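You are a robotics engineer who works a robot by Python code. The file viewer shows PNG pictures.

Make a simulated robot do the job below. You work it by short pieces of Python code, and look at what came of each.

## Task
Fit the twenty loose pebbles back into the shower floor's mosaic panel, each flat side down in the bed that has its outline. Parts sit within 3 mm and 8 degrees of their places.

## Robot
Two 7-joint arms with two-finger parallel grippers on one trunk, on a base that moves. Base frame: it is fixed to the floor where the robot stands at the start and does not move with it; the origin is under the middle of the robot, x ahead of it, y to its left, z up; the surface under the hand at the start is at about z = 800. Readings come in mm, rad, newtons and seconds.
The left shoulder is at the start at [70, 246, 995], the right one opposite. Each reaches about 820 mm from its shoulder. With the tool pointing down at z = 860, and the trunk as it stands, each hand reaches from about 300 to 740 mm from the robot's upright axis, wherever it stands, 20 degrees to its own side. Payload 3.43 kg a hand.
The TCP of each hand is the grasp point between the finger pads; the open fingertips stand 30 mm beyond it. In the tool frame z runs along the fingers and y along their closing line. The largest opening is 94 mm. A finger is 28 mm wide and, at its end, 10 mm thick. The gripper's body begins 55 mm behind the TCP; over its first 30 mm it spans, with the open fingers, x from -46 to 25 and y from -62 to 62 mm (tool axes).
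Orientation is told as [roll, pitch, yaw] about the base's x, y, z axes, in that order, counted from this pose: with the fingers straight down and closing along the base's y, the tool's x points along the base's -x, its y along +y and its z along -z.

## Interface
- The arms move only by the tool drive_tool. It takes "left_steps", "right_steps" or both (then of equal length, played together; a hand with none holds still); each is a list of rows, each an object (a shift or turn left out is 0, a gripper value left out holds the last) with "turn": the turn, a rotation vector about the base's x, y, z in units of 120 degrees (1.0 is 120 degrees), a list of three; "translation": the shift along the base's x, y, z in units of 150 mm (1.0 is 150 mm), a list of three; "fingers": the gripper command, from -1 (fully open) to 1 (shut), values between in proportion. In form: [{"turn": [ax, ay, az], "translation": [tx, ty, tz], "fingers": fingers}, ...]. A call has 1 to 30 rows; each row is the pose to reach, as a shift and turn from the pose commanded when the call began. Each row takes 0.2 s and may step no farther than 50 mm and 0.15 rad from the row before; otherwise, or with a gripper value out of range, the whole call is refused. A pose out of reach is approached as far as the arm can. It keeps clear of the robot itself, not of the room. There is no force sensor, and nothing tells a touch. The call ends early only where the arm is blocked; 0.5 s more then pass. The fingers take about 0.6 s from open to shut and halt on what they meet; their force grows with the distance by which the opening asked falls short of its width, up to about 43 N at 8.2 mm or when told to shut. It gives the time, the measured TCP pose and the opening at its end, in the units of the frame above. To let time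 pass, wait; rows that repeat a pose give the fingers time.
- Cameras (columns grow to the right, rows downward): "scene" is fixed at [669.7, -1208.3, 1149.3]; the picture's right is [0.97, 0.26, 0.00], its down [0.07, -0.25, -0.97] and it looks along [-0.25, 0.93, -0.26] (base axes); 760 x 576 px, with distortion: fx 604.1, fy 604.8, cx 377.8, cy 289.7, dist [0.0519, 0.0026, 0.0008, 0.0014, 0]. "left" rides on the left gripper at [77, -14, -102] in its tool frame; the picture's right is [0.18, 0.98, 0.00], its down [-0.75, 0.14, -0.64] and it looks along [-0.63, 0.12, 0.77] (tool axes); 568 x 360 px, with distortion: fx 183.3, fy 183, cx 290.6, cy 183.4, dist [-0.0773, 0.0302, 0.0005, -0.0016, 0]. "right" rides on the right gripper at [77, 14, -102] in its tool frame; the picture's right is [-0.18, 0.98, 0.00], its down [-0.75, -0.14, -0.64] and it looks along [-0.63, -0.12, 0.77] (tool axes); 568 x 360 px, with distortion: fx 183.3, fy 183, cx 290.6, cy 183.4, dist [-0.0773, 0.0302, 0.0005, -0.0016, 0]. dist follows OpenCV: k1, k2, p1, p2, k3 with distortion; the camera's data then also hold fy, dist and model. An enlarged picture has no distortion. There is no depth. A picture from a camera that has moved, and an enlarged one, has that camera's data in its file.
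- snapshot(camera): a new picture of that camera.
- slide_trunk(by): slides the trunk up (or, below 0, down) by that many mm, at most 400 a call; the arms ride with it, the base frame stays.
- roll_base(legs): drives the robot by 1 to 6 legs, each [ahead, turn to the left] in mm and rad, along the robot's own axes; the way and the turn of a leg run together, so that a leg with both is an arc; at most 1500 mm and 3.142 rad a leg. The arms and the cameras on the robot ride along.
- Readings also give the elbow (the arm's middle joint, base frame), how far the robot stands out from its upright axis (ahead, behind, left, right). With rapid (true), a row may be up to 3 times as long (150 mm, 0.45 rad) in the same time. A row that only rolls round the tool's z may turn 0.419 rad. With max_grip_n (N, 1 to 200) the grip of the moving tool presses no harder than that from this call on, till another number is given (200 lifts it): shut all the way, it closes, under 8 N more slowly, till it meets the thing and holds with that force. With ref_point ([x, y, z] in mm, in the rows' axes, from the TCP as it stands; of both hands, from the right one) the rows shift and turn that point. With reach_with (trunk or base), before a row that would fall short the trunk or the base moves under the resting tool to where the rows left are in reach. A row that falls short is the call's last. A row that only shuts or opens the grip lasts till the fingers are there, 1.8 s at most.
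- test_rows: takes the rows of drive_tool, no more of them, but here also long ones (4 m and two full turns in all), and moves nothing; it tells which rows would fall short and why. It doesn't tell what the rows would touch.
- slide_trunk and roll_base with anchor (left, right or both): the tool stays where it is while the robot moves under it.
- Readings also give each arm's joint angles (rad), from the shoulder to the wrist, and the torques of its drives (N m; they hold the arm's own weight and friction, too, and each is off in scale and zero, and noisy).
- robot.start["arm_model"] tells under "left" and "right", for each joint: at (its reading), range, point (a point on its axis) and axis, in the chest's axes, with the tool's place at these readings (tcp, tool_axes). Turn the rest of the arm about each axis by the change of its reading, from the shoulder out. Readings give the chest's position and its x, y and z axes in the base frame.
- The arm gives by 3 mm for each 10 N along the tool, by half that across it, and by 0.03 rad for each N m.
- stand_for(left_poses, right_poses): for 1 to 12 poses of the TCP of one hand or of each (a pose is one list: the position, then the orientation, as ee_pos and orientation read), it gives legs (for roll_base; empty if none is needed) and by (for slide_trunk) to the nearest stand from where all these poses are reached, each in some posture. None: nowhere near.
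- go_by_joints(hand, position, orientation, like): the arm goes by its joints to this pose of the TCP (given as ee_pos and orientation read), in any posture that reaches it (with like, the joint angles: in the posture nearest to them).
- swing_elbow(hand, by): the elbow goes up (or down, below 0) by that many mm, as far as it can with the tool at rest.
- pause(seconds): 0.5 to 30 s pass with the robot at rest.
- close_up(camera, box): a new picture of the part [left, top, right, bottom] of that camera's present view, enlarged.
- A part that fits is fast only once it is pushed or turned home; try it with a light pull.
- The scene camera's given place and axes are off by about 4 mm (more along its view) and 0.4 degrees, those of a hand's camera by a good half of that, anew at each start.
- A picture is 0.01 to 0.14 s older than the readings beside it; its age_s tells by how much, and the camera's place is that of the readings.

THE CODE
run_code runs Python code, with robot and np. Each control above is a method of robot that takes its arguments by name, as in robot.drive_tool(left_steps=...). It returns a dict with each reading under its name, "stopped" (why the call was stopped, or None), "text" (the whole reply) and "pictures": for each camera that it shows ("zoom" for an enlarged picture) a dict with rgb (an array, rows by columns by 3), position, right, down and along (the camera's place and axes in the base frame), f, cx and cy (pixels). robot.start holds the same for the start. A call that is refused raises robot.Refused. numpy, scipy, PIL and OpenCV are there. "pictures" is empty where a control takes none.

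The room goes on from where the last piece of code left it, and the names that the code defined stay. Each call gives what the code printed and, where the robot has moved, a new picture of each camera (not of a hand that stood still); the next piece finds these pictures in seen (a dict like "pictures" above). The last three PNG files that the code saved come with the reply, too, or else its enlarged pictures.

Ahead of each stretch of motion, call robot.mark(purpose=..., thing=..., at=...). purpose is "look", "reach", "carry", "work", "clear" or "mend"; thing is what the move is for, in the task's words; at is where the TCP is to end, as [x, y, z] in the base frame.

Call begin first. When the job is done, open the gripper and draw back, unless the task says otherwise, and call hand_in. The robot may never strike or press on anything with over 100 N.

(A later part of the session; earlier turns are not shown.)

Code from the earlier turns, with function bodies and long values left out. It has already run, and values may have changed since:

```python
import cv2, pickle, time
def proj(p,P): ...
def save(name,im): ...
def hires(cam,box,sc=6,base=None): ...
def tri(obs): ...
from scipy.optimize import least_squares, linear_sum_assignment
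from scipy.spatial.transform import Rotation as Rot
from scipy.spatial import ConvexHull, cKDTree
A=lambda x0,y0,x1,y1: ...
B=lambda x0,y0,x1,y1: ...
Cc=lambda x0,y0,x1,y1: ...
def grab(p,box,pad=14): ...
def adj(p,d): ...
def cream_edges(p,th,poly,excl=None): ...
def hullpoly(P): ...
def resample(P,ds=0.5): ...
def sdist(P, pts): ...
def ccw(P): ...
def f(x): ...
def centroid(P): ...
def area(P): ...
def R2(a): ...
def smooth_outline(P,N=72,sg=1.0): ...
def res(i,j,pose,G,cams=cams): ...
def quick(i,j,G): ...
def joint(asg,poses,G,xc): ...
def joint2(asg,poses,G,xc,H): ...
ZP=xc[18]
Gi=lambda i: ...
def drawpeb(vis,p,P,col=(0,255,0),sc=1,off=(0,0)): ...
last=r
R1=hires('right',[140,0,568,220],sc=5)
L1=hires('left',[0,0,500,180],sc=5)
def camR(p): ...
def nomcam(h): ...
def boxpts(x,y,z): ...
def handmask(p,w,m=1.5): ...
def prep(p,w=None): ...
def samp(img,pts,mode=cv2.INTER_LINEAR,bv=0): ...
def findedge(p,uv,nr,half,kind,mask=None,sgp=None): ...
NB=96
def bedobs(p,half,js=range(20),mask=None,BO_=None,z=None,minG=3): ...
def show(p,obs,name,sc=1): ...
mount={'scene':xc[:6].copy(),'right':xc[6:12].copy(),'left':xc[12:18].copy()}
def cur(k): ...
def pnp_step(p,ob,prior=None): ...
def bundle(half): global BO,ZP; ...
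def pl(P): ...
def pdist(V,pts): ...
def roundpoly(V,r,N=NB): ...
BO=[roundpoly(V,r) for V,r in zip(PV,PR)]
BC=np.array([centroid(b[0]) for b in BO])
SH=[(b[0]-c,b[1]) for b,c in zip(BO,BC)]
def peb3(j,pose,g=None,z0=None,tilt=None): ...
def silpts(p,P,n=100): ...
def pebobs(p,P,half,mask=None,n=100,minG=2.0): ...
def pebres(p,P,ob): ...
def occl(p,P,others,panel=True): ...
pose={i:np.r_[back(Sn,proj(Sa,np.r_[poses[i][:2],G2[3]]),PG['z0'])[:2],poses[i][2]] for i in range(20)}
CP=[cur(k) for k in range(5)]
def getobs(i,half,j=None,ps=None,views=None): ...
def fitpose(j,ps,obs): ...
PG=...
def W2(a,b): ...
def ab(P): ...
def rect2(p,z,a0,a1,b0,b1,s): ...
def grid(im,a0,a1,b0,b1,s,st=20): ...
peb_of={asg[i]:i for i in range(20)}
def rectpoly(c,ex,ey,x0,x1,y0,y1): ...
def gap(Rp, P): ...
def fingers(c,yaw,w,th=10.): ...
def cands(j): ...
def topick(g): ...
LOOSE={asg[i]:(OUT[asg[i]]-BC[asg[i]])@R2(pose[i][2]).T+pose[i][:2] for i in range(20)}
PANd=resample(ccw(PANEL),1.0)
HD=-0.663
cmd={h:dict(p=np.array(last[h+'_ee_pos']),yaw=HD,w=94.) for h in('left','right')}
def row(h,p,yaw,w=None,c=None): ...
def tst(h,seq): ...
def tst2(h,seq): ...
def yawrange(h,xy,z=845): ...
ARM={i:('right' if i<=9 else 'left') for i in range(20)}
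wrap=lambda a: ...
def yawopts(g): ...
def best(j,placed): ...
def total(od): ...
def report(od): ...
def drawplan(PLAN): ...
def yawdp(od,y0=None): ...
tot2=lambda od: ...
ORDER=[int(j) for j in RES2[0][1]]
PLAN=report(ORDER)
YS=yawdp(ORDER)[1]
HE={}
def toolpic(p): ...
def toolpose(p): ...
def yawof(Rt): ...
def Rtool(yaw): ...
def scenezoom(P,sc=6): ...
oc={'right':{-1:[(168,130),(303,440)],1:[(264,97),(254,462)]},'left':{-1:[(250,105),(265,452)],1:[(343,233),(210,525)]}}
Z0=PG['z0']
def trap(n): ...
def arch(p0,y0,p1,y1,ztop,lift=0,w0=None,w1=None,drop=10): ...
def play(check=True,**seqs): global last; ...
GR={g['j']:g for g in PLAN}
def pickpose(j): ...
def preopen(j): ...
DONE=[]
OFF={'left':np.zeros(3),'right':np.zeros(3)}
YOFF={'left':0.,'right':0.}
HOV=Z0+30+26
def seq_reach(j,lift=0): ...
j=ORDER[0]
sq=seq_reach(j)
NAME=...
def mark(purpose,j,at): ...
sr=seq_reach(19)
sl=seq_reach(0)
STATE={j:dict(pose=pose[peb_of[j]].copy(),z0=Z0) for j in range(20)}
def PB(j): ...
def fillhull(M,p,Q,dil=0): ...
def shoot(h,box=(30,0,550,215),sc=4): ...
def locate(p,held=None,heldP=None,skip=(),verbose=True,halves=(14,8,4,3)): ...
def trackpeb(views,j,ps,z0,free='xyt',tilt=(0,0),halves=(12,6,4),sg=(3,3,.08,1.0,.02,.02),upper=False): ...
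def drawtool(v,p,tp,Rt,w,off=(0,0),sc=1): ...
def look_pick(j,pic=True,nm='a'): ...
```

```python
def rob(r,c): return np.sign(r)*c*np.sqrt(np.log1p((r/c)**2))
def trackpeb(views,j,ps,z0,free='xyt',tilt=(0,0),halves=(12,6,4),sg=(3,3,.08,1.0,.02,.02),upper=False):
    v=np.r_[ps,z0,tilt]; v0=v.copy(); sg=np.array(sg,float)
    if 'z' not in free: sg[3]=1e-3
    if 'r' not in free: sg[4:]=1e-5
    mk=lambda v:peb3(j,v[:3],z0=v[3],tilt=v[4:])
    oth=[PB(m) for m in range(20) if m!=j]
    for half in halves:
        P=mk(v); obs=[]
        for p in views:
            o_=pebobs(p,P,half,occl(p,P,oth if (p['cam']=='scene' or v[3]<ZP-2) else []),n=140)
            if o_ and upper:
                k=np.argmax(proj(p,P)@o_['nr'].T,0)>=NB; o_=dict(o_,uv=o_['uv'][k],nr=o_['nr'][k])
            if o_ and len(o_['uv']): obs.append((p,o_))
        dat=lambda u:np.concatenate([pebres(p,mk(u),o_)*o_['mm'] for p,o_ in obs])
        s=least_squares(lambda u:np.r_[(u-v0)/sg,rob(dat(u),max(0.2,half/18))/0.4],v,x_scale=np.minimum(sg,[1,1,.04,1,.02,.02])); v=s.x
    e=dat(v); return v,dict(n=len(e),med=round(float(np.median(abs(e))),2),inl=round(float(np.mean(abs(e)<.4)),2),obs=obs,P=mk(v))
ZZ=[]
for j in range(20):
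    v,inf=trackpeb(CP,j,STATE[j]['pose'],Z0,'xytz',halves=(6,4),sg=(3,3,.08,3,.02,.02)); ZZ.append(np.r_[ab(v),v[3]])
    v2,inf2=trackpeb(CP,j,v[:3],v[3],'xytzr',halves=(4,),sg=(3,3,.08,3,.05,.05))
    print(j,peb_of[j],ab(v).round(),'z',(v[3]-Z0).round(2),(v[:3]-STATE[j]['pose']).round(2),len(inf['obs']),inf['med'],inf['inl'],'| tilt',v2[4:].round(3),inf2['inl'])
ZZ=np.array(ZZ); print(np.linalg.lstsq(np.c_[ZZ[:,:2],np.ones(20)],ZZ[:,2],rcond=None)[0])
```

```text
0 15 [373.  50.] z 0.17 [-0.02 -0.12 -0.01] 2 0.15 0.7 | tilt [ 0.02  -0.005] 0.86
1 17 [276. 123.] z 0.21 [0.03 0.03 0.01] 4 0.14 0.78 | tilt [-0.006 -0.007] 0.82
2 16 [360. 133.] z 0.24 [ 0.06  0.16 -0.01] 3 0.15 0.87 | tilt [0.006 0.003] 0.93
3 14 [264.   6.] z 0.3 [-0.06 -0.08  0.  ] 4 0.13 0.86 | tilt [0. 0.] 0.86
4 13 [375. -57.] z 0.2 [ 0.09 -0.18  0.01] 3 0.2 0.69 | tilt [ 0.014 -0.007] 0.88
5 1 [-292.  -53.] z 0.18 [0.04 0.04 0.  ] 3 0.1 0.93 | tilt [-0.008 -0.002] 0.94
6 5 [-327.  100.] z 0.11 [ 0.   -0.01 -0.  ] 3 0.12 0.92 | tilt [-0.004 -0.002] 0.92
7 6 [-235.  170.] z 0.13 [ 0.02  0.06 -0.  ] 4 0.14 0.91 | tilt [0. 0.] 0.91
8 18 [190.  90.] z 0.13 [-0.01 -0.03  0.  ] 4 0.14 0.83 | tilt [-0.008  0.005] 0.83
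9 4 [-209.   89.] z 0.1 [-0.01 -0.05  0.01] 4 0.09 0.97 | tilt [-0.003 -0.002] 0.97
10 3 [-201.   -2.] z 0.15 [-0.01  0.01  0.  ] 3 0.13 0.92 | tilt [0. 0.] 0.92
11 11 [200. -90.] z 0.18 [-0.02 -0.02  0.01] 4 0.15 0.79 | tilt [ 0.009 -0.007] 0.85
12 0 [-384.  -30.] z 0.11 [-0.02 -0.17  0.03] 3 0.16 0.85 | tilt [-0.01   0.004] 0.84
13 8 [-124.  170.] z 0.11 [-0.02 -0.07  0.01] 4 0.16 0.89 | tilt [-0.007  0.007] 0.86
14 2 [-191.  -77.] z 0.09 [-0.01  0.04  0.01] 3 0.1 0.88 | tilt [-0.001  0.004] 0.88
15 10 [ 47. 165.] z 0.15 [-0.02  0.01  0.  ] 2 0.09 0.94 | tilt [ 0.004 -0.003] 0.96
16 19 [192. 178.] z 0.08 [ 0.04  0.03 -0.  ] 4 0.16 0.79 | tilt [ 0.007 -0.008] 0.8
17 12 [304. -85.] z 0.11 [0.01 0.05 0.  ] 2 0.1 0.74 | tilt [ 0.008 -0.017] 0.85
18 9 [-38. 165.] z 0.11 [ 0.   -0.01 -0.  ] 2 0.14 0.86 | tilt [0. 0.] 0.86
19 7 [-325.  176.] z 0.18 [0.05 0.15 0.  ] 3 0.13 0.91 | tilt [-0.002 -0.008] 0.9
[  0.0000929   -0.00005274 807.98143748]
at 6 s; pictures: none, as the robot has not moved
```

```python
Z0=807.95; PG['z0']=Z0
for j in STATE: STATE[j]['z0']=Z0
def locate(p,held=None,heldP=None,skip=(),verbose=True,halves=(14,8,4,3)):
    d=np.zeros(6); sg=np.r_[[1.5]*3,[.002]*3]
    near=[j for j in range(20) if j!=held and np.linalg.norm(STATE[j]['pose'][:2]-p['position'][:2])<260]
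    PP={j:PB(j) for j in near}
    for half in halves:
        q=adj(p,d); base=p['mask'].copy()
        if heldP is not None: fillhull(base,q,heldP,12)
        q=dict(q,mask=base); M=base.copy()
        for j in near: fillhull(M,q,PP[j],1)
        js=[j for j in range(20) if np.linalg.norm(BC[j]-q['position'][:2])<240]
        ob=bedobs(q,half,js,M) if js else None
        if ob is not None and len(ob['P'])<10: ob=None
        po=[]
        for j in near:
            if j in skip: continue
            o_=pebobs(q,PP[j],half,occl(q,PP[j],[PP[m] for m in near if m!=j]),n=60)
            if o_:
                if j in DONE:   # only the edges above the grout
                    k=np.argmax(proj(q,PP[j])@o_['nr'].T,0)>=NB
                    if k.sum()<5: continue
                    o_=dict(o_,uv=o_['uv'][k],nr=o_['nr'][k])
                po.append((j,o_))
        def dat(v):
            c=adj(p,v); a=((proj(c,ob['P'])-ob['uv'])*ob['nr']).sum(1) if ob is not None else np.zeros(0)
            return a,[pebres(c,PP[j],o_) for j,o_ in po]
        def ff(v):
            a,b=dat(v); cs=max(1,half/4)
            return np.concatenate([v/sg,rob(a/0.8,cs)/2.5]+[rob(r_/np.hypot(1.0,0.35/o_['mm']),cs)/(4 if j!=TGT else 1.5) for r_,(j,o_) in zip(b,po)])
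        d=least_squares(ff,d,x_scale=sg).x
    q=adj(p,d); a,b=dat(d)
    if verbose: print(' cam fix',d[:3].round(1),d[3:].round(4),'bed pts',len(a),'med px',np.median(abs(a)).round(2) if len(a) else None,'pebbles',len(po),'med px',np.median(abs(np.concatenate(b))).round(2) if po else None)
    q['bedobs']=ob; return q
TGT=None
def look_pick(j,pic=True,nm='a',p=None):
    global TGT
    h=ARM[peb_of[j]]; TGT=j; q=locate(p or shoot(h)); TGT=None; tp,Rt=toolpose(q)
    v,inf=trackpeb([q],j,STATE[j]['pose'],Z0,'xyt',halves=(8,4))
    OFF[h]=tp-cmd[h]['p']; YOFF[h]=wrap(yawof(Rt)-cmd[h]['yaw'])
    print(' seen-cmd',OFF[h].round(1),'yaw',round(YOFF[h],4),'tilt',Rt[:2,2].round(4),'seen-read',(tp-last[h+'_ee_pos']).round(1),'| pebble shift',(v[:3]-STATE[j]['pose']).round(3),{k:inf[k] for k in('n','med','inl')})
    STATE[j]['pose']=v[:3]; pose[peb_of[j]]=v[:3]
    if pic: twopic(h,q,tp,Rt,PB(j),nm)
    return q,tp,Rt
def twopic(h,q,tp,Rt,P,nm,j=None,z=None):
    vis=q['rgb'].copy(); z=z or scenezoom(tp-[0,0,28]); v2=z['rgb'].copy()
    for im,p in((vis,q),(v2,z)):
        drawpeb(im,p,P); drawtool(im,p,tp,Rt,last[h+'_gripper_width'])
        if j is not None:
            for u in proj(p,np.c_[BO[j][0],np.full(NB,ZP)]): cv2.circle(im,tuple((u*16).astype(int)),16,(255,0,255),-1,cv2.LINE_AA,4)
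    c=proj(q,tp+Rt@[0,0,40]).astype(int); vis=vis[max(0,c[1]-300):c[1]+276,c[0]-380:c[0]+380]
    n=min(len(vis),len(v2)); save(nm+'.png',np.hstack([vis[:n],v2[:n]]))
qR,tpR,RtR=look_pick(19,nm='a'); qL,tpL,RtL=look_pick(0,nm='b')
```

```text
cam fix [ 1.9 -1.1  0.3] [ 0.0002  0.0004 -0.0002] bed pts 0 med px None pebbles 5 med px 0.53
 seen-cmd [1.5 2.  0.2] yaw 0.0013 tilt [-0.0008  0.0012] seen-read [0.2 1.8 0.2] | pebble shift [-0.025 -0.012  0.003] {'n': 139, 'med': 0.07, 'inl': 1.0}
 cam fix [-1.5 -0.4 -1.1] [ 0.0001  0.0001 -0.0006] bed pts 0 med px None pebbles 4 med px 0.77
 seen-cmd [-0.3  1.8 -0. ] yaw -0.0063 tilt [ 0.0032 -0.0025] seen-read [-0.8  1.9  1.2] | pebble shift [-0.013 -0.061 -0.005] {'n': 133, 'med': 0.11, 'inl': 0.8}
at 6 s; pictures: a.png, b.png
```

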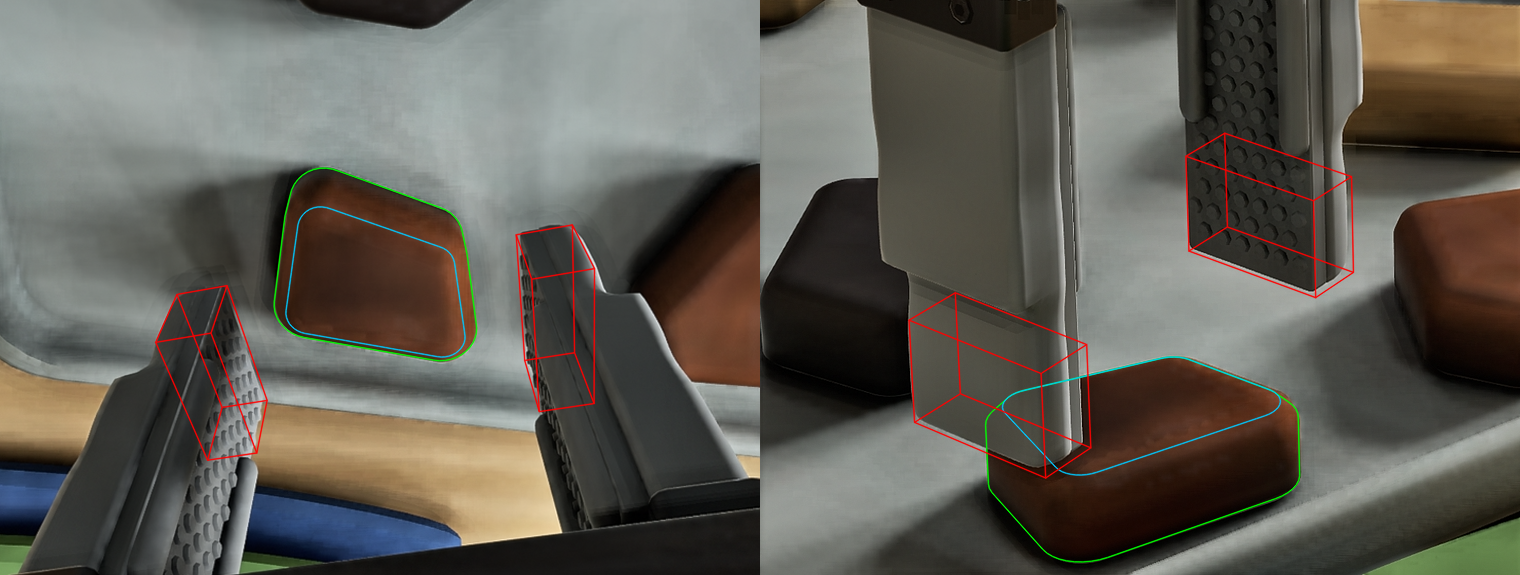

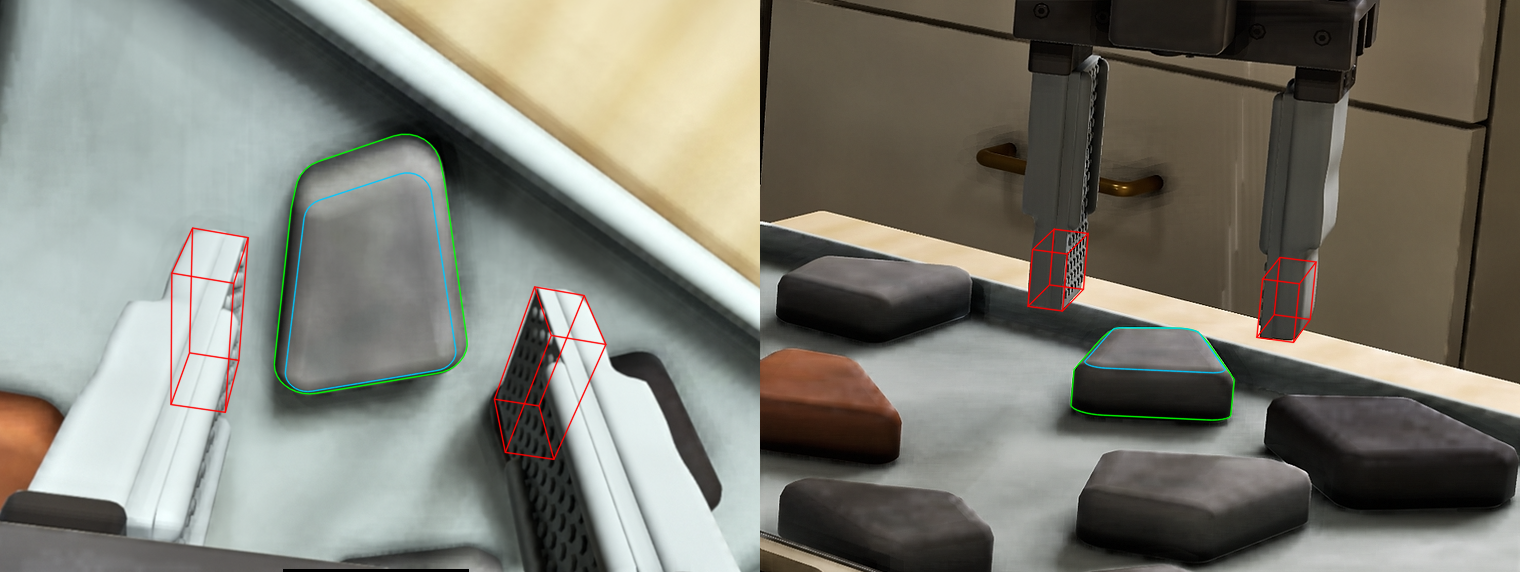

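```python
TIP={j:5.0 for j in range(20)}
def seq_grasp(j,sq=4.5):
    h=ARM[peb_of[j]]; c,y=pickpose(j); tgt=np.r_[c,Z0+30+TIP[j]]-OFF[h]; y=y-YOFF[h]; p0=cmd[h]['p']; w0=cmd[h]['w']; w=GR[j]['w']
    return [(np.r_[tgt[:2],p0[2]-7],y,w0),(np.r_[tgt[:2],tgt[2]+4],y,w0),(tgt,y,w0),(tgt,y,w0),(tgt,y,w-sq),(tgt,y,w-sq)]
sq=seq_grasp(19); mark('reach',19,sq[-1][0]); play(right=sq); print(GR[19]['w'])
HELD={}
def look_held(j,first=False,pic=True,nm='a',usescene=True):
    """pose of the hand and of the pebble it holds"""
    h=ARM[peb_of[j]]; p=shoot(h); tp,Rt=toolpose(p)
    def pred(tp,Rt):
        if j in HELD:
            rel=HELD[j]; c=tp+Rt@rel['c']; Rp=Rt@rel['R']; th=np.arctan2(Rp[1,0],Rp[0,0]); tl=Rot.from_matrix(Rp@Rot.from_euler('z',-th).as_matrix()).as_rotvec()[:2]
            return np.r_[c[:2],th],c[2],tl
        return STATE[j]['pose'],Z0,np.zeros(2)
    ps,z0,tl=pred(tp,Rt); q=locate(p,held=j,heldP=peb3(j,ps,z0=z0,tilt=tl)); tp,Rt=toolpose(q); ps,z0,tl=pred(tp,Rt)
    OFF[h]=tp-cmd[h]['p']; YOFF[h]=wrap(yawof(Rt)-cmd[h]['yaw'])
    z=scenezoom(tp-[0,0,28]); zm=z['mask'].copy(); w=last[h+'_gripper_width']
    for s in(-1,1):
        Bx=boxpts((-15,15),(s*(w/2-.5),s*(w/2+11.5)),(-50,30.5))@Rt.T+tp
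        if np.linalg.norm(Bx.mean(0)[:2]-z['position'][:2])<np.linalg.norm(tp[:2]-z['position'][:2])+18: fillhull(zm,z,Bx,1)
    z['mask']=zm
    v,inf=trackpeb([q],j,ps,z0,'xytz',tilt=tl,sg=(2,2,.06,.05 if first else .4,.02,.02))
    print(' seen-cmd',OFF[h].round(1),'yaw',round(YOFF[h],4),'tilt',Rt[:2,2].round(4),'| pebble-pred',(v[:4]-np.r_[ps,z0]).round(3),{k:inf[k] for k in('n','med','inl')})
    if usescene:
        v2,inf2=trackpeb([q,z],j,v[:3],v[3],'xytzr',tilt=tl,halves=(6,4),sg=(2,2,.06,1,.015,.015))
        print('   with scene: diff',(v2-v).round(3),{k:inf2[k] for k in('n','med','inl')})
    Rp=Rot.from_rotvec([v[4],v[5],0]).as_matrix()@Rot.from_euler('z',v[2]).as_matrix(); c=np.r_[v[:2],v[3]]
    HELD[j]=dict(c=Rt.T@(c-tp),R=Rt.T@Rp,v=v,tp=tp,Rt=Rt); print('   tip above pebble bottom',(tp[2]-30-v[3]).round(2),'bottom-grout',(v[3]-ZP).round(2),'to bed',(BC[j]-v[:2]).round(2),np.degrees(wrap(-v[2])).round(2))
    if pic: twopic(h,q,tp,Rt,inf['P'],nm,j,z)
    return q
q=look_held(19,first=True)
```

```text
right t=7.2 read-cmd [ 1.1 -0.6  0.1] rpy [0.    0.001 0.001] w 42.9 q [2.032, 0.648, 0.855, 1.138, -0.564, -1.637, 0.457] elbow z 1084.4
43.70690210007076
 cam fix [ 1.2 -0.2  1. ] [0.0001 0.     0.0002] bed pts 0 med px None pebbles 4 med px 0.62
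 seen-cmd [0.4 1.8 0.9] yaw 0.0016 tilt [-0.0026  0.0014] | pebble-pred [-0.027 -0.342  0.028  0.006] {'n': 89, 'med': 0.18, 'inl': 0.83}
   with scene: diff [ 0.105 -0.01  -0.001 -0.132  0.01  -0.005] {'n': 144, 'med': 0.1, 'inl': 0.9}
   tip above pebble bottom 5.72 bottom-grout -12.7 to bed [207.77 406.39] 92.03
at 7 s; pictures: scene, right, a.png
```

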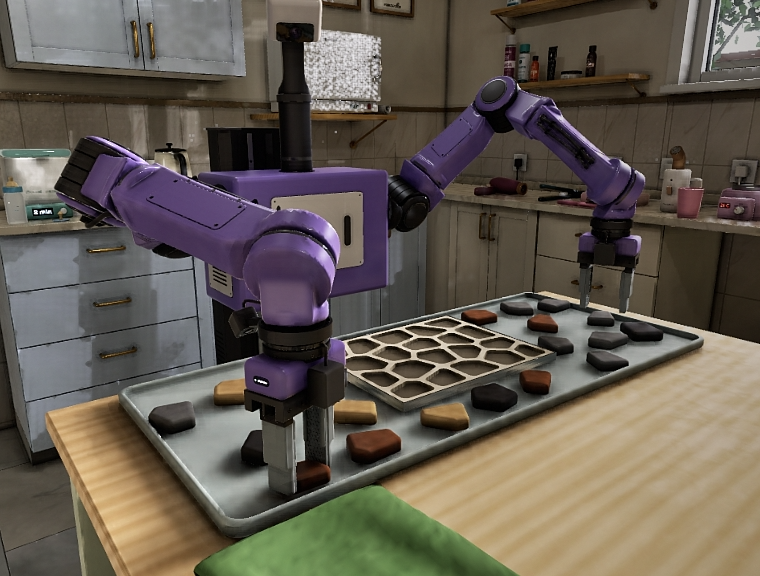

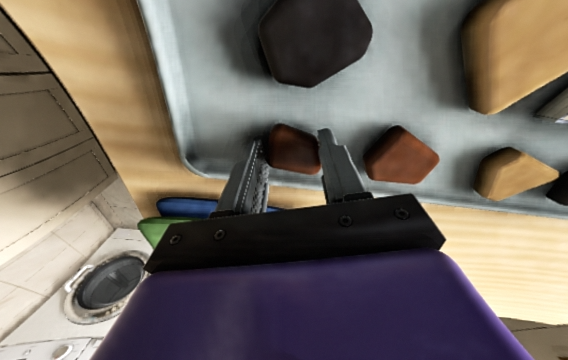

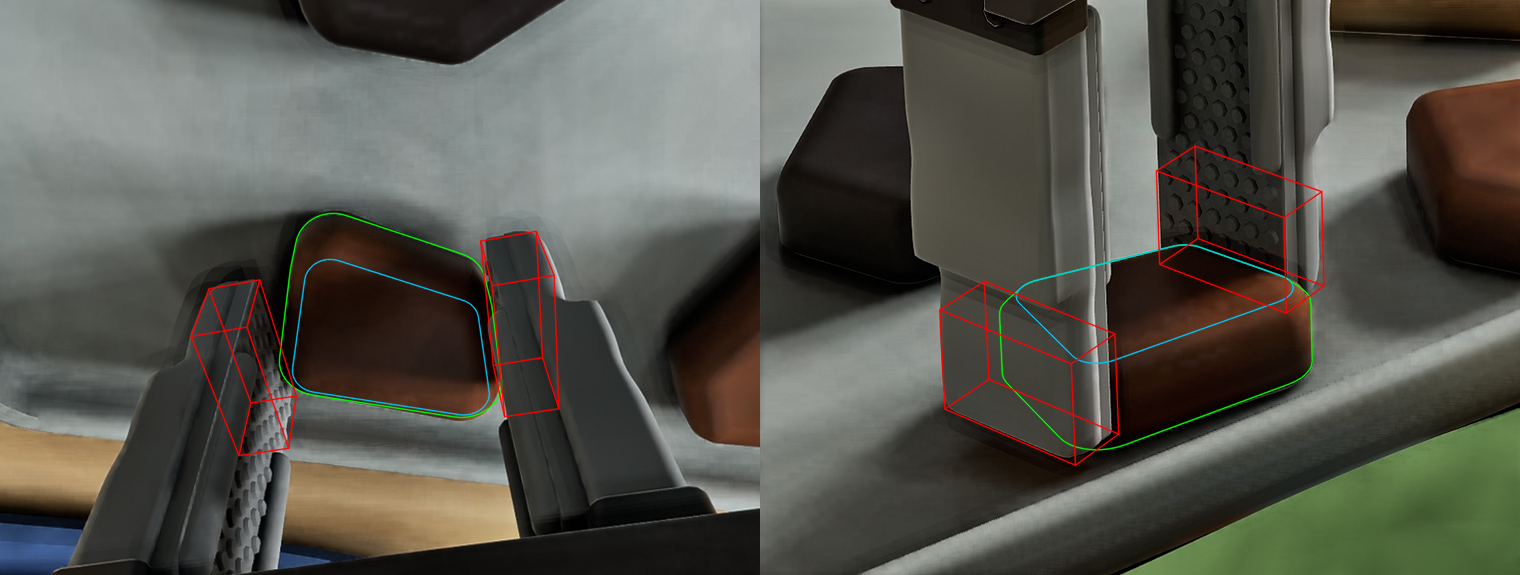

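```python
def crop(p,c,hw,hh,sc,Ps=(),gam=.7):
    x0,y0=int(c[0]-hw),int(c[1]-hh); v=cv2.resize(p['rgb'][y0:y0+2*hh,x0:x0+2*hw],None,fx=sc,fy=sc,interpolation=cv2.INTER_CUBIC); v=(255*(v/255.)**gam).astype(np.uint8)
    for P in Ps:
        uv,_=silpts(p,P,120)
        for u in (uv-(x0,y0)+.5)*sc-.5: cv2.circle(v,tuple((u*16).astype(int)),16,(0,255,0),-1,cv2.LINE_AA,4)
    return v
P=PB(9); a=crop(CP[0],proj(CP[0],P.mean(0)),185,90,5,[P]); save('a.png',a)
v=HELD[19]['v']; P=peb3(19,v[:3],z0=v[3]); save('b.png',crop(q,proj(q,P.mean(0)),150,125,4,[P]))
```

```text
at 7 s; pictures: a.png, b.png
```

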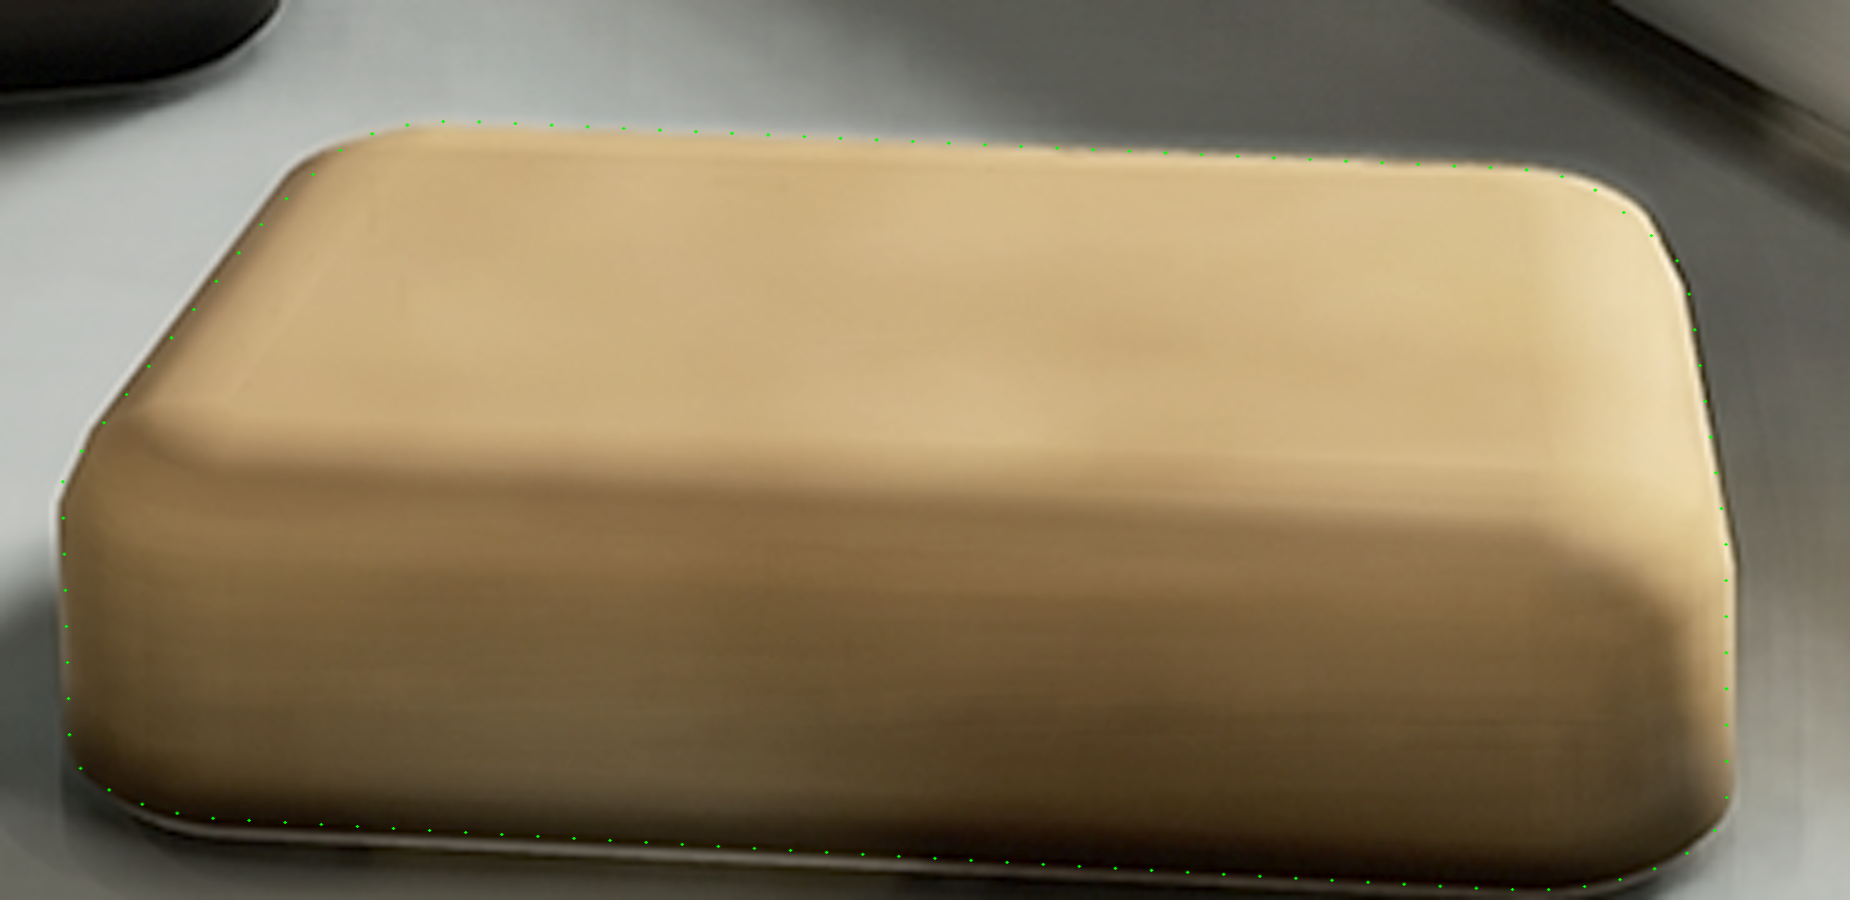

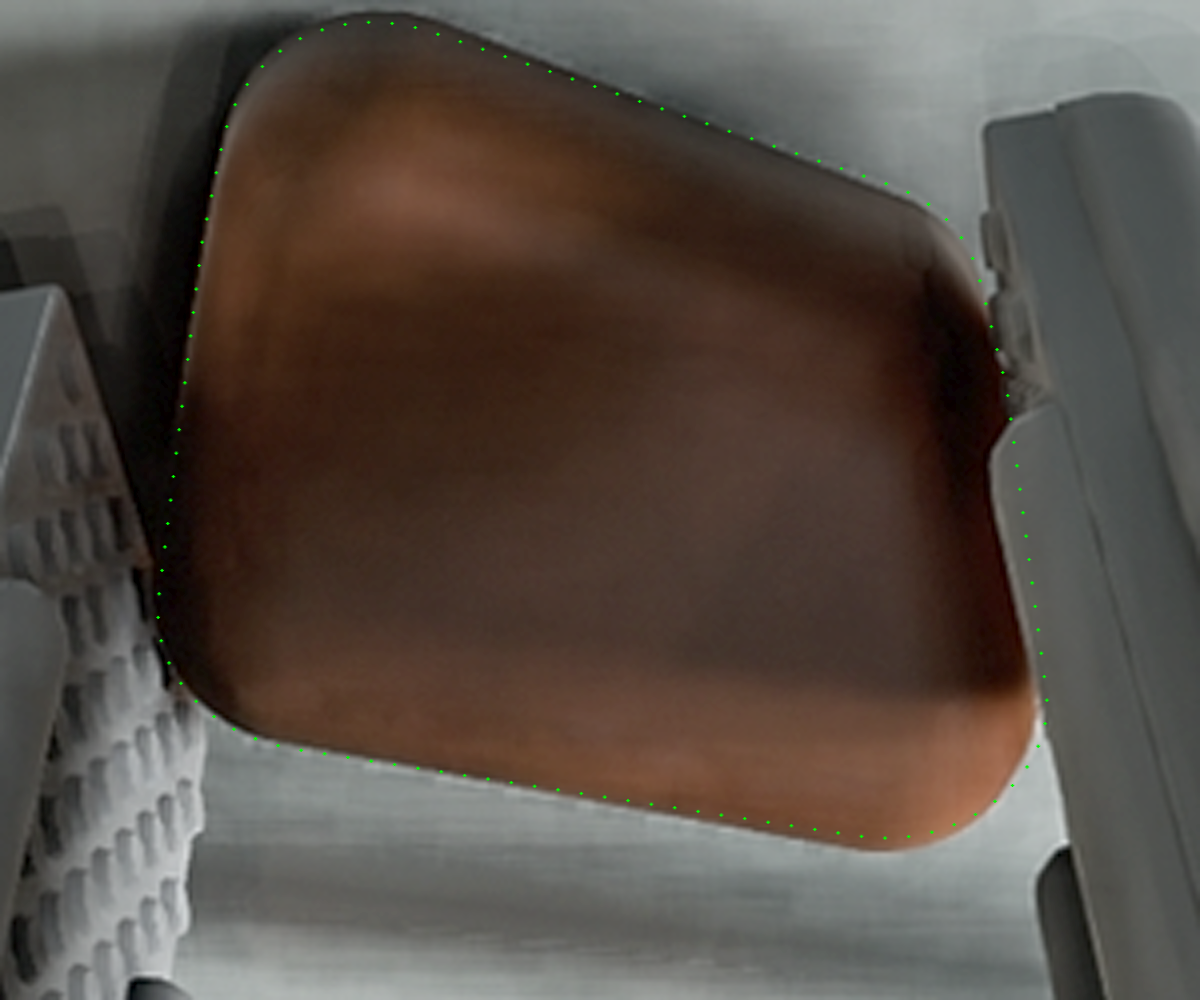

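```python
PG.update(hm=13.0,km=1.6,h2=14.0,k=5.0,h1=10.5)
def peb3(j,pose,g=None,z0=None,tilt=None):
    g=g or PG; Q,N=SH[j]; z0=g['z0'] if z0 is None else z0
    a=Q-g['c']*N; n=len(Q)
    P=np.empty((4*n,3)); P[:,:2]=np.vstack([a,a,a-g['km']*N,a-g['k']*N])@R2(pose[2]).T; P[:,2]=np.repeat([0,g['h1'],g['hm'],g['h2']],n)
    if tilt is not None and (tilt[0] or tilt[1]): P=P@Rot.from_rotvec([tilt[0],tilt[1],0]).as_matrix().T
    return P+[pose[0],pose[1],z0]
def silpts(p,P,n=100,full=False):
    U=proj(p,P); iv=ConvexHull(U).vertices; Hh=U[iv]; e=np.roll(Hh,-1,0)-Hh; L=np.linalg.norm(e,axis=1); s=np.r_[0,np.cumsum(L)]
    t=(np.arange(n)+.5)/n*s[-1]; k=np.searchsorted(s,t)-1; fr=(t-s[k])/L[k]
    uv=Hh[k]+fr[:,None]*e[k]; nn=np.stack([e[k,1],-e[k,0]],1)/L[k,None]
    return (uv,nn,iv[k],iv[(k+1)%len(iv)],fr) if full else (uv,nn)
def pebobs(p,P,half,mask=None,n=100,minG=2.0,upper=False):
    if ((P-p['position'])@p['along']).min()<20: return None
    h,w=p['rgb'].shape[:2]; u=proj(p,P)
    if u[:,0].max()<0 or u[:,0].min()>w or u[:,1].max()<0 or u[:,1].min()>h: return None
    uv,nr,i0,i1,fr=silpts(p,P,n,True); off,gs,ok=findedge(p,uv,nr,half,'peb',mask); ok&=gs>minG
    if upper is not False:
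        ok&=(P[i0,2]*(1-fr)+P[i1,2]*fr)>upper
    if ok.sum()<8: return None
    return dict(uv=(uv+off[:,None]*nr)[ok],nr=nr[ok],gs=gs[ok],off=off[ok],i0=i0[ok],i1=i1[ok],fr=fr[ok,None],mm=((P.mean(0)-p['position'])@p['along'])/p['f'])
def pebres(p,P,ob): return ((proj(p,P[ob['i0']])*(1-ob['fr'])+proj(p,P[ob['i1']])*ob['fr']-ob['uv'])*ob['nr']).sum(1)
def drawpeb(vis,p,P,col=(0,255,0),sc=1,off=(0,0)):
    for u in (silpts(p,P,110)[0]-off)*sc: cv2.circle(vis,tuple((u*16).astype(int)),14,col,-1,cv2.LINE_AA,4)
def gn(fun,v,sg,iters=4,c=0.2,sd=0.4,v0=None):
    """Gauss-Newton with Cauchy weights on the data and a plain prior"""
    v=np.array(v,float); v0=v.copy() if v0 is None else v0; act=np.where(sg>1e-4)[0]
    for it in range(iters):
        r=fun(v); J=np.stack([(fun(v+np.eye(len(v))[k]*sg[k]*1e-3)-r)/1e-3 for k in act],1)
        d=np.zeros(len(act))
        for k in range(6):
            w=1/(1+((r+J@d)/c)**2)/sd**2; A=J.T@(J*w[:,None])+np.eye(len(act)); d=-np.linalg.solve(A,J.T@(w*r)+((v-v0)/sg)[act])
        v[act]+=d*sg[act]
    cov=np.zeros(len(v)); cov[act]=np.sqrt(np.diag(np.linalg.inv(A)))*sg[act]
    return v,cov
def trackpeb(views,j,ps,z0,free='xyt',tilt=(0,0),halves=(12,6,4),sg=(3,3,.08,1.0,.02,.02),upper=False,extra=None):
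    v=np.r_[ps,z0,tilt]; v0=v.copy(); sg=np.array(sg,float)
    if 'z' not in free: sg[3]=1e-6
    if 'r' not in free: sg[4:]=1e-6
    mk=lambda v:peb3(j,v[:3],z0=v[3],tilt=v[4:])
    oth=[PB(m) for m in range(20) if m!=j]; P=mk(v)
    masks=[occl(p,P,oth) for p in views]
    for half in halves:
        P=mk(v); obs=[(p,pebobs(p,P,half,M,n=140,upper=upper)) for p,M in zip(views,masks)]; obs=[a for a in obs if a[1]]
        def dat(u):
            P=mk(u); return np.concatenate([pebres(p,P,o_)*o_['mm'] for p,o_ in obs])
        v,cov=gn(dat,v,sg,2,max(0.2,half/18),0.4,v0)
    e=dat(v); return v,dict(n=len(e),med=round(float(np.median(abs(e))),2),inl=round(float(np.mean(abs(e)<.4)),2),obs=obs,P=mk(v),sd=cov)
for j in range(20): STATE[j]['pose']=pose[peb_of[j]].copy()
keys=['c','h1','hm','km','h2','k','z0']; VW=CP+[qR,qL]
for it in range(4):
    IN={}
    for j in range(20):
        v,IN[j]=trackpeb(CP,j,STATE[j]['pose'],PG['z0'],halves=(5,4)); STATE[j]['pose']=v[:3]
    def ff(v):
        g=dict(zip(keys,v)); out=[]
        for j in range(20):
            P=peb3(j,STATE[j]['pose'],g); out+=[pebres(p,P,ob)*ob['mm'] for p,ob in IN[j]['obs']]
        return np.concatenate(out)
    PG.update(zip(keys,gn(ff,[PG[k] for k in keys],np.array([.3,1,.5,.5,.3,1,.5]),2)[0])); print({k:round(float(PG[k]),2) for k in keys},np.median(abs(ff([PG[k] for k in keys]))).round(3))
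    Z0=PG['z0']
    for j in STATE: STATE[j]['z0']=Z0
print([(j,IN[j]['med'],IN[j]['inl']) for j in range(20)])
print([np.round(STATE[j]['pose']-pose[peb_of[j]],2).tolist() for j in range(20)])
P=PB(9); a=crop(CP[0],proj(CP[0],P.mean(0)),185,90,5,[P]); save('a.png',a)
v,inf=trackpeb([q],19,STATE[19]['pose'],Z0); print(v[:3]-STATE[19]['pose'],inf['med'],inf['inl'],inf['sd']); P=inf['P']; save('b.png',crop(q,proj(q,P.mean(0)),150,125,4,[P]))
```

```text
{'c': 1.0, 'h1': 10.7, 'hm': 13.24, 'km': 1.5, 'h2': 14.34, 'k': 3.95, 'z0': 807.88} 0.109
{'c': 0.99, 'h1': 10.68, 'hm': 13.02, 'km': 1.24, 'h2': 14.33, 'k': 3.82, 'z0': 807.88} 0.098
{'c': 0.99, 'h1': 10.54, 'hm': 12.92, 'km': 1.14, 'h2': 14.32, 'k': 3.81, 'z0': 807.89} 0.091
{'c': 0.98, 'h1': 10.47, 'hm': 12.89, 'km': 1.12, 'h2': 14.3, 'k': 3.8, 'z0': 807.9} 0.09
[(0, 0.1, 0.74), (1, 0.11, 0.9), (2, 0.1, 0.91), (3, 0.08, 0.87), (4, 0.14, 0.85), (5, 0.07, 0.99), (6, 0.05, 0.93), (7, 0.12, 0.94), (8, 0.1, 0.86), (9, 0.07, 0.99), (10, 0.08, 0.97), (11, 0.07, 0.9), (12, 0.07, 0.94), (13, 0.09, 0.94), (14, 0.07, 0.97), (15, 0.11, 0.96), (16, 0.17, 0.82), (17, 0.1, 0.8), (18, 0.15, 0.81), (19, 0.1, 0.97)]
[[0.06, 0.06, -0.01], [0.1, 0.02, 0.0], [0.06, 0.21, -0.01], [-0.0, 0.03, -0.0], [-0.0, -0.2, -0.01], [0.01, -0.0, 0.0], [-0.01, 0.03, -0.0], [-0.03, 0.05, 0.0], [0.02, -0.09, -0.0], [-0.02, 0.0, 0.01], [-0.01, 0.01, -0.0], [-0.04, 0.01, 0.0], [-0.0, 0.13, 0.0], [-0.02, 0.04, -0.0], [0.01, 0.01, 0.0], [-0.0, 0.01, 0.0], [0.01, -0.04, -0.0], [0.07, 0.08, 0.0], [-0.04, 0.04, -0.01], [0.1, 0.05, -0.01]]
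[-0.33427193 -0.55928925  0.00402972] 0.03 0.99 [0.0750353  0.08433652 0.00608996 0.         0.         0.        ]
at 7 s; pictures: a.png, b.png
```

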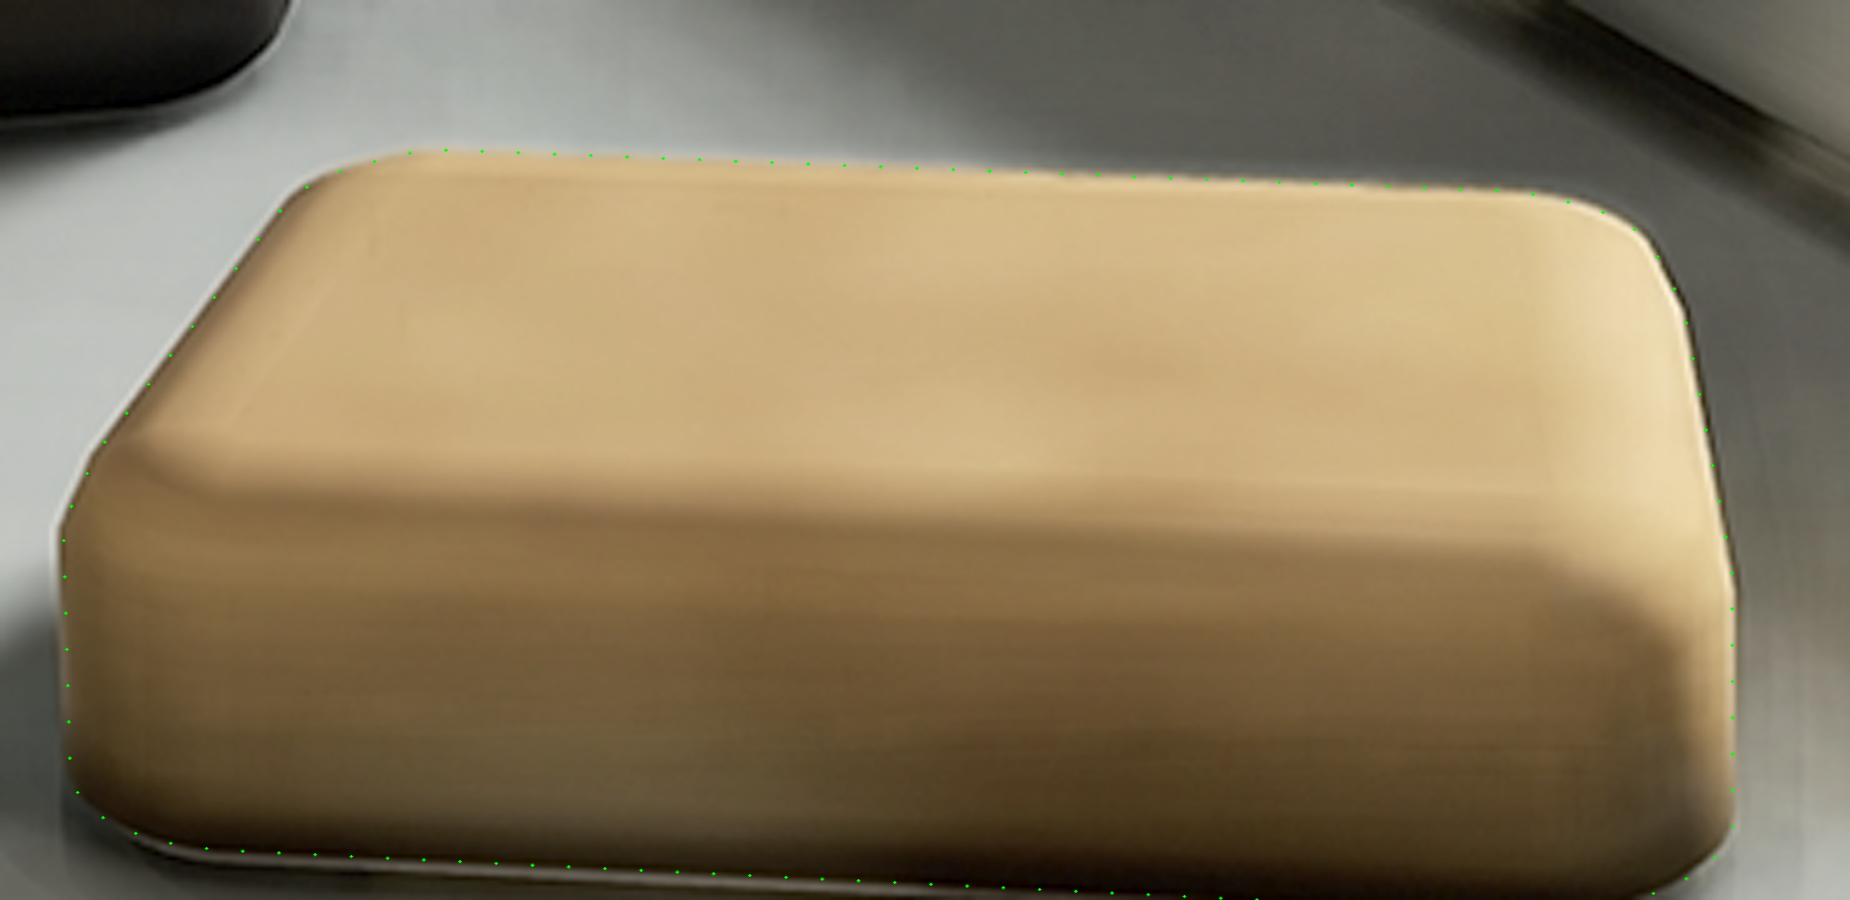

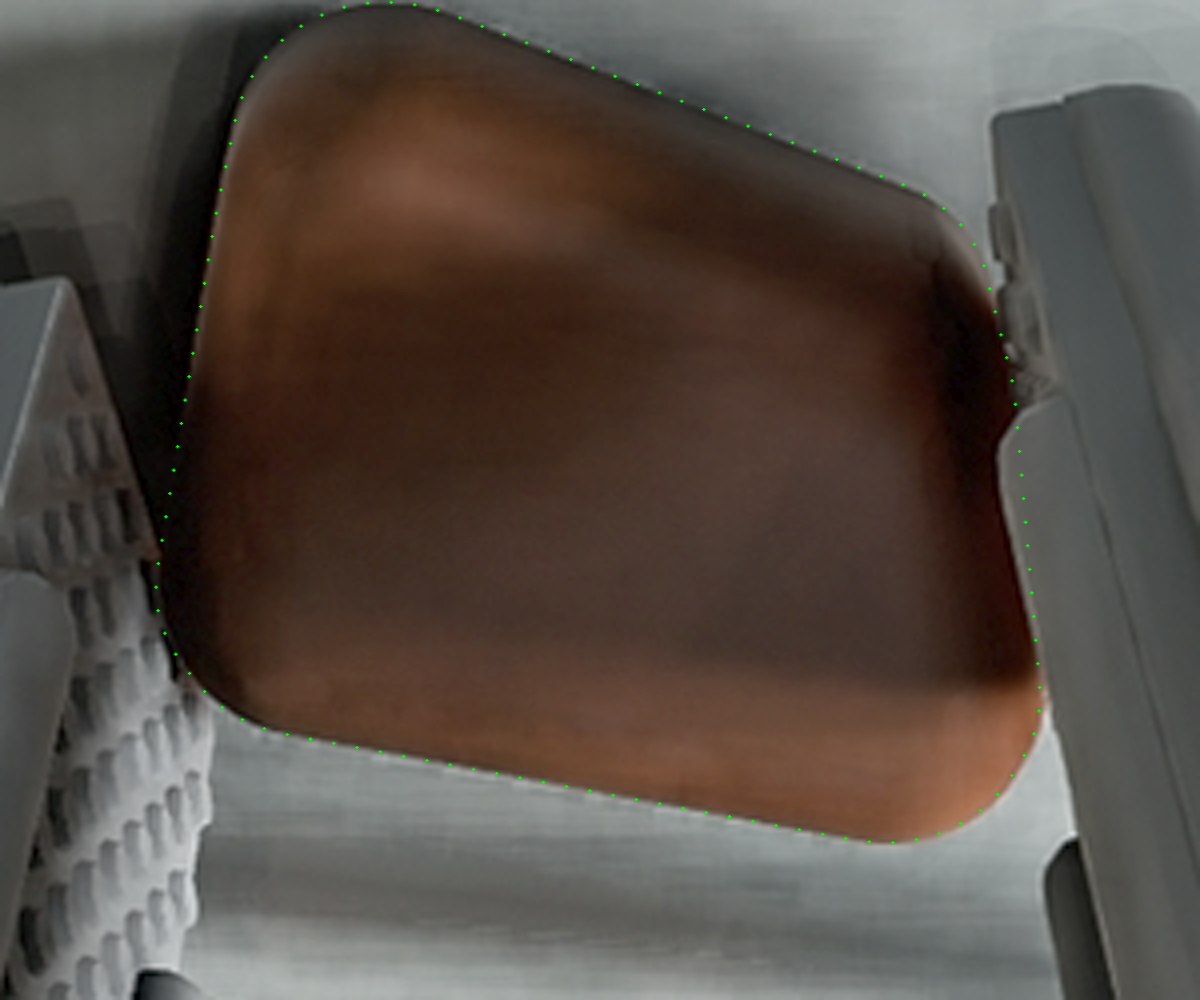

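```python
for j in range(20): pose[peb_of[j]]=STATE[j]['pose'].copy()
def locate(p,held=None,heldP=None,skip=(),verbose=True,halves=(14,8,4,3)):
    d=np.zeros(6); sg=np.r_[[1.5]*3,[.002]*3]
    near=[j for j in range(20) if j!=held and j not in HELD and np.linalg.norm(STATE[j]['pose'][:2]-p['position'][:2])<260]
    PP={j:PB(j) for j in near}
    for half in halves:
        q=adj(p,d); base=p['mask'].copy()
        if heldP is not None: fillhull(base,q,heldP,12 if half>4 else 6)
        q=dict(q,mask=base); M=base.copy()
        for j in near: fillhull(M,q,PP[j][PP[j][:,2]>ZP] if j in DONE else PP[j],1)
        js=[j for j in range(20) if np.linalg.norm(BC[j]-q['position'][:2])<240 and j not in DONE]
        ob=bedobs(q,half,js,M) if js else None
        if ob is not None and len(ob['P'])<10: ob=None
        po=[]
        for j in near:
            if j in skip: continue
            o_=pebobs(q,PP[j],half,occl(q,PP[j],[PP[m] for m in near if m!=j]),n=60,upper=ZP+1 if j in DONE else False)
            if o_: po.append((j,o_))
        def dat(v):
            c=adj(p,v); a=((proj(c,ob['P'])-ob['uv'])*ob['nr']).sum(1) if ob is not None else np.zeros(0)
            return a,[pebres(c,PP[j],o_) for j,o_ in po]
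        def ff(v):
            a,b=dat(v); cs=max(1,half/4)
            return np.concatenate([v/sg,rob(a/0.8,cs)/2.0]+[rob(r_/np.hypot(1.0,0.3/o_['mm']),cs)/(3.5 if j!=TGT else 1.5) for r_,(j,o_) in zip(b,po)])
        d=least_squares(ff,d,x_scale=sg).x
    q=adj(p,d); a,b=dat(d)
    if verbose: print(' cam fix',d[:3].round(1),d[3:].round(4),'bed pts',len(a),'med px',np.median(abs(a)).round(2) if len(a) else None,'pebbles',len(po),'med px',np.median(abs(np.concatenate(b))).round(2) if po else None)
    q['bedobs']=ob; return q
q=look_held(19,first=True,pic=False)
def bedtarget(j,zb,shift=(0,0)):
    """commanded pose that puts the held pebble over its bed with its bottom at zb"""
    h=ARM[peb_of[j]]; H_=HELD[j]; v=H_['v']; dy=wrap(-v[2]); y=cmd[h]['yaw']+dy
    y+=2*np.pi*np.round((HD+YS[j][1]-y)/(2*np.pi))
    tp=np.r_[BC[j]+shift+R2(dy)@(H_['tp'][:2]-v[:2]),zb+H_['tp'][2]-v[3]]
    return tp-OFF[h],y
def seq_carry(j,above=4.0):
    h=ARM[peb_of[j]]; p,y=bedtarget(j,ZP+above)
    return arch(cmd[h]['p'],cmd[h]['yaw'],p,y,Z0+30+50,22,None,None,drop=12)
sq=seq_carry(19)
for r_ in sq: print(r_[0].round(),round(r_[1],2))
mark('carry',19,sq[-1][0]); play(right=sq); q=look_held(19)
```

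```text
cam fix [ 1.2 -0.3  1. ] [-0.0003  0.0003 -0.0001] bed pts 0 med px None pebbles 4 med px 0.32
 seen-cmd [0.4 1.9 0.8] yaw 0.0019 tilt [-0.0023  0.0012] | pebble-pred [-0.229 -0.148 -0.037 -0.001] {'n': 91, 'med': 0.03, 'inl': 0.99}
   with scene: diff [ 0.116  0.081  0.003 -0.13   0.013  0.001] {'n': 151, 'med': 0.05, 'inl': 0.99}
   tip above pebble bottom 5.72 bottom-grout -12.77 to bed [207.96 406.48] 94.14
[ 451. -697.  850.] -0.33
[ 451. -697.  865.] -0.33
[ 457. -685.  876.] -0.28
[ 471. -657.  885.] -0.17
[ 490. -621.  888.] -0.02
[ 509. -584.  888.] 0.13
[ 528. -548.  888.] 0.27
[ 547. -512.  888.] 0.42
[ 565. -475.  888.] 0.57
[ 584. -439.  888.] 0.71
[ 603. -403.  888.] 0.86
[ 622. -366.  888.] 1.01
[ 641. -330.  886.] 1.15
[ 655. -302.  880.] 1.27
[ 661. -290.  872.] 1.31
[ 661. -290.  860.] 1.31
right t=10.9 read-cmd [ 2.2 -0.3  0.3] rpy [ 0.001 -0.003 -0.003] w 42.9 q [1.848, -0.257, 1.271, 0.805, -0.548, -1.815, -0.403] elbow z 1060.5
 cam fix [0.9 0.5 2.6] [-0.0013 -0.002   0.0001] bed pts 540 med px 0.17 pebbles 2 med px 0.8
 seen-cmd [1.3 2.3 1.6] yaw -0.003 tilt [-0.0008  0.0024] | pebble-pred [-0.016 -0.122 -0.     0.218] {'n': 93, 'med': 0.04, 'inl': 0.95}
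   with scene: diff [ 0.075  0.191  0.005 -0.363  0.008  0.005] {'n': 184, 'med': 0.08, 'inl': 0.96}
   tip above pebble bottom 5.5 bottom-grout 4.97 to bed [-0.88 -0.51] 0.31
at 11 s; pictures: scene, right, a.png
```

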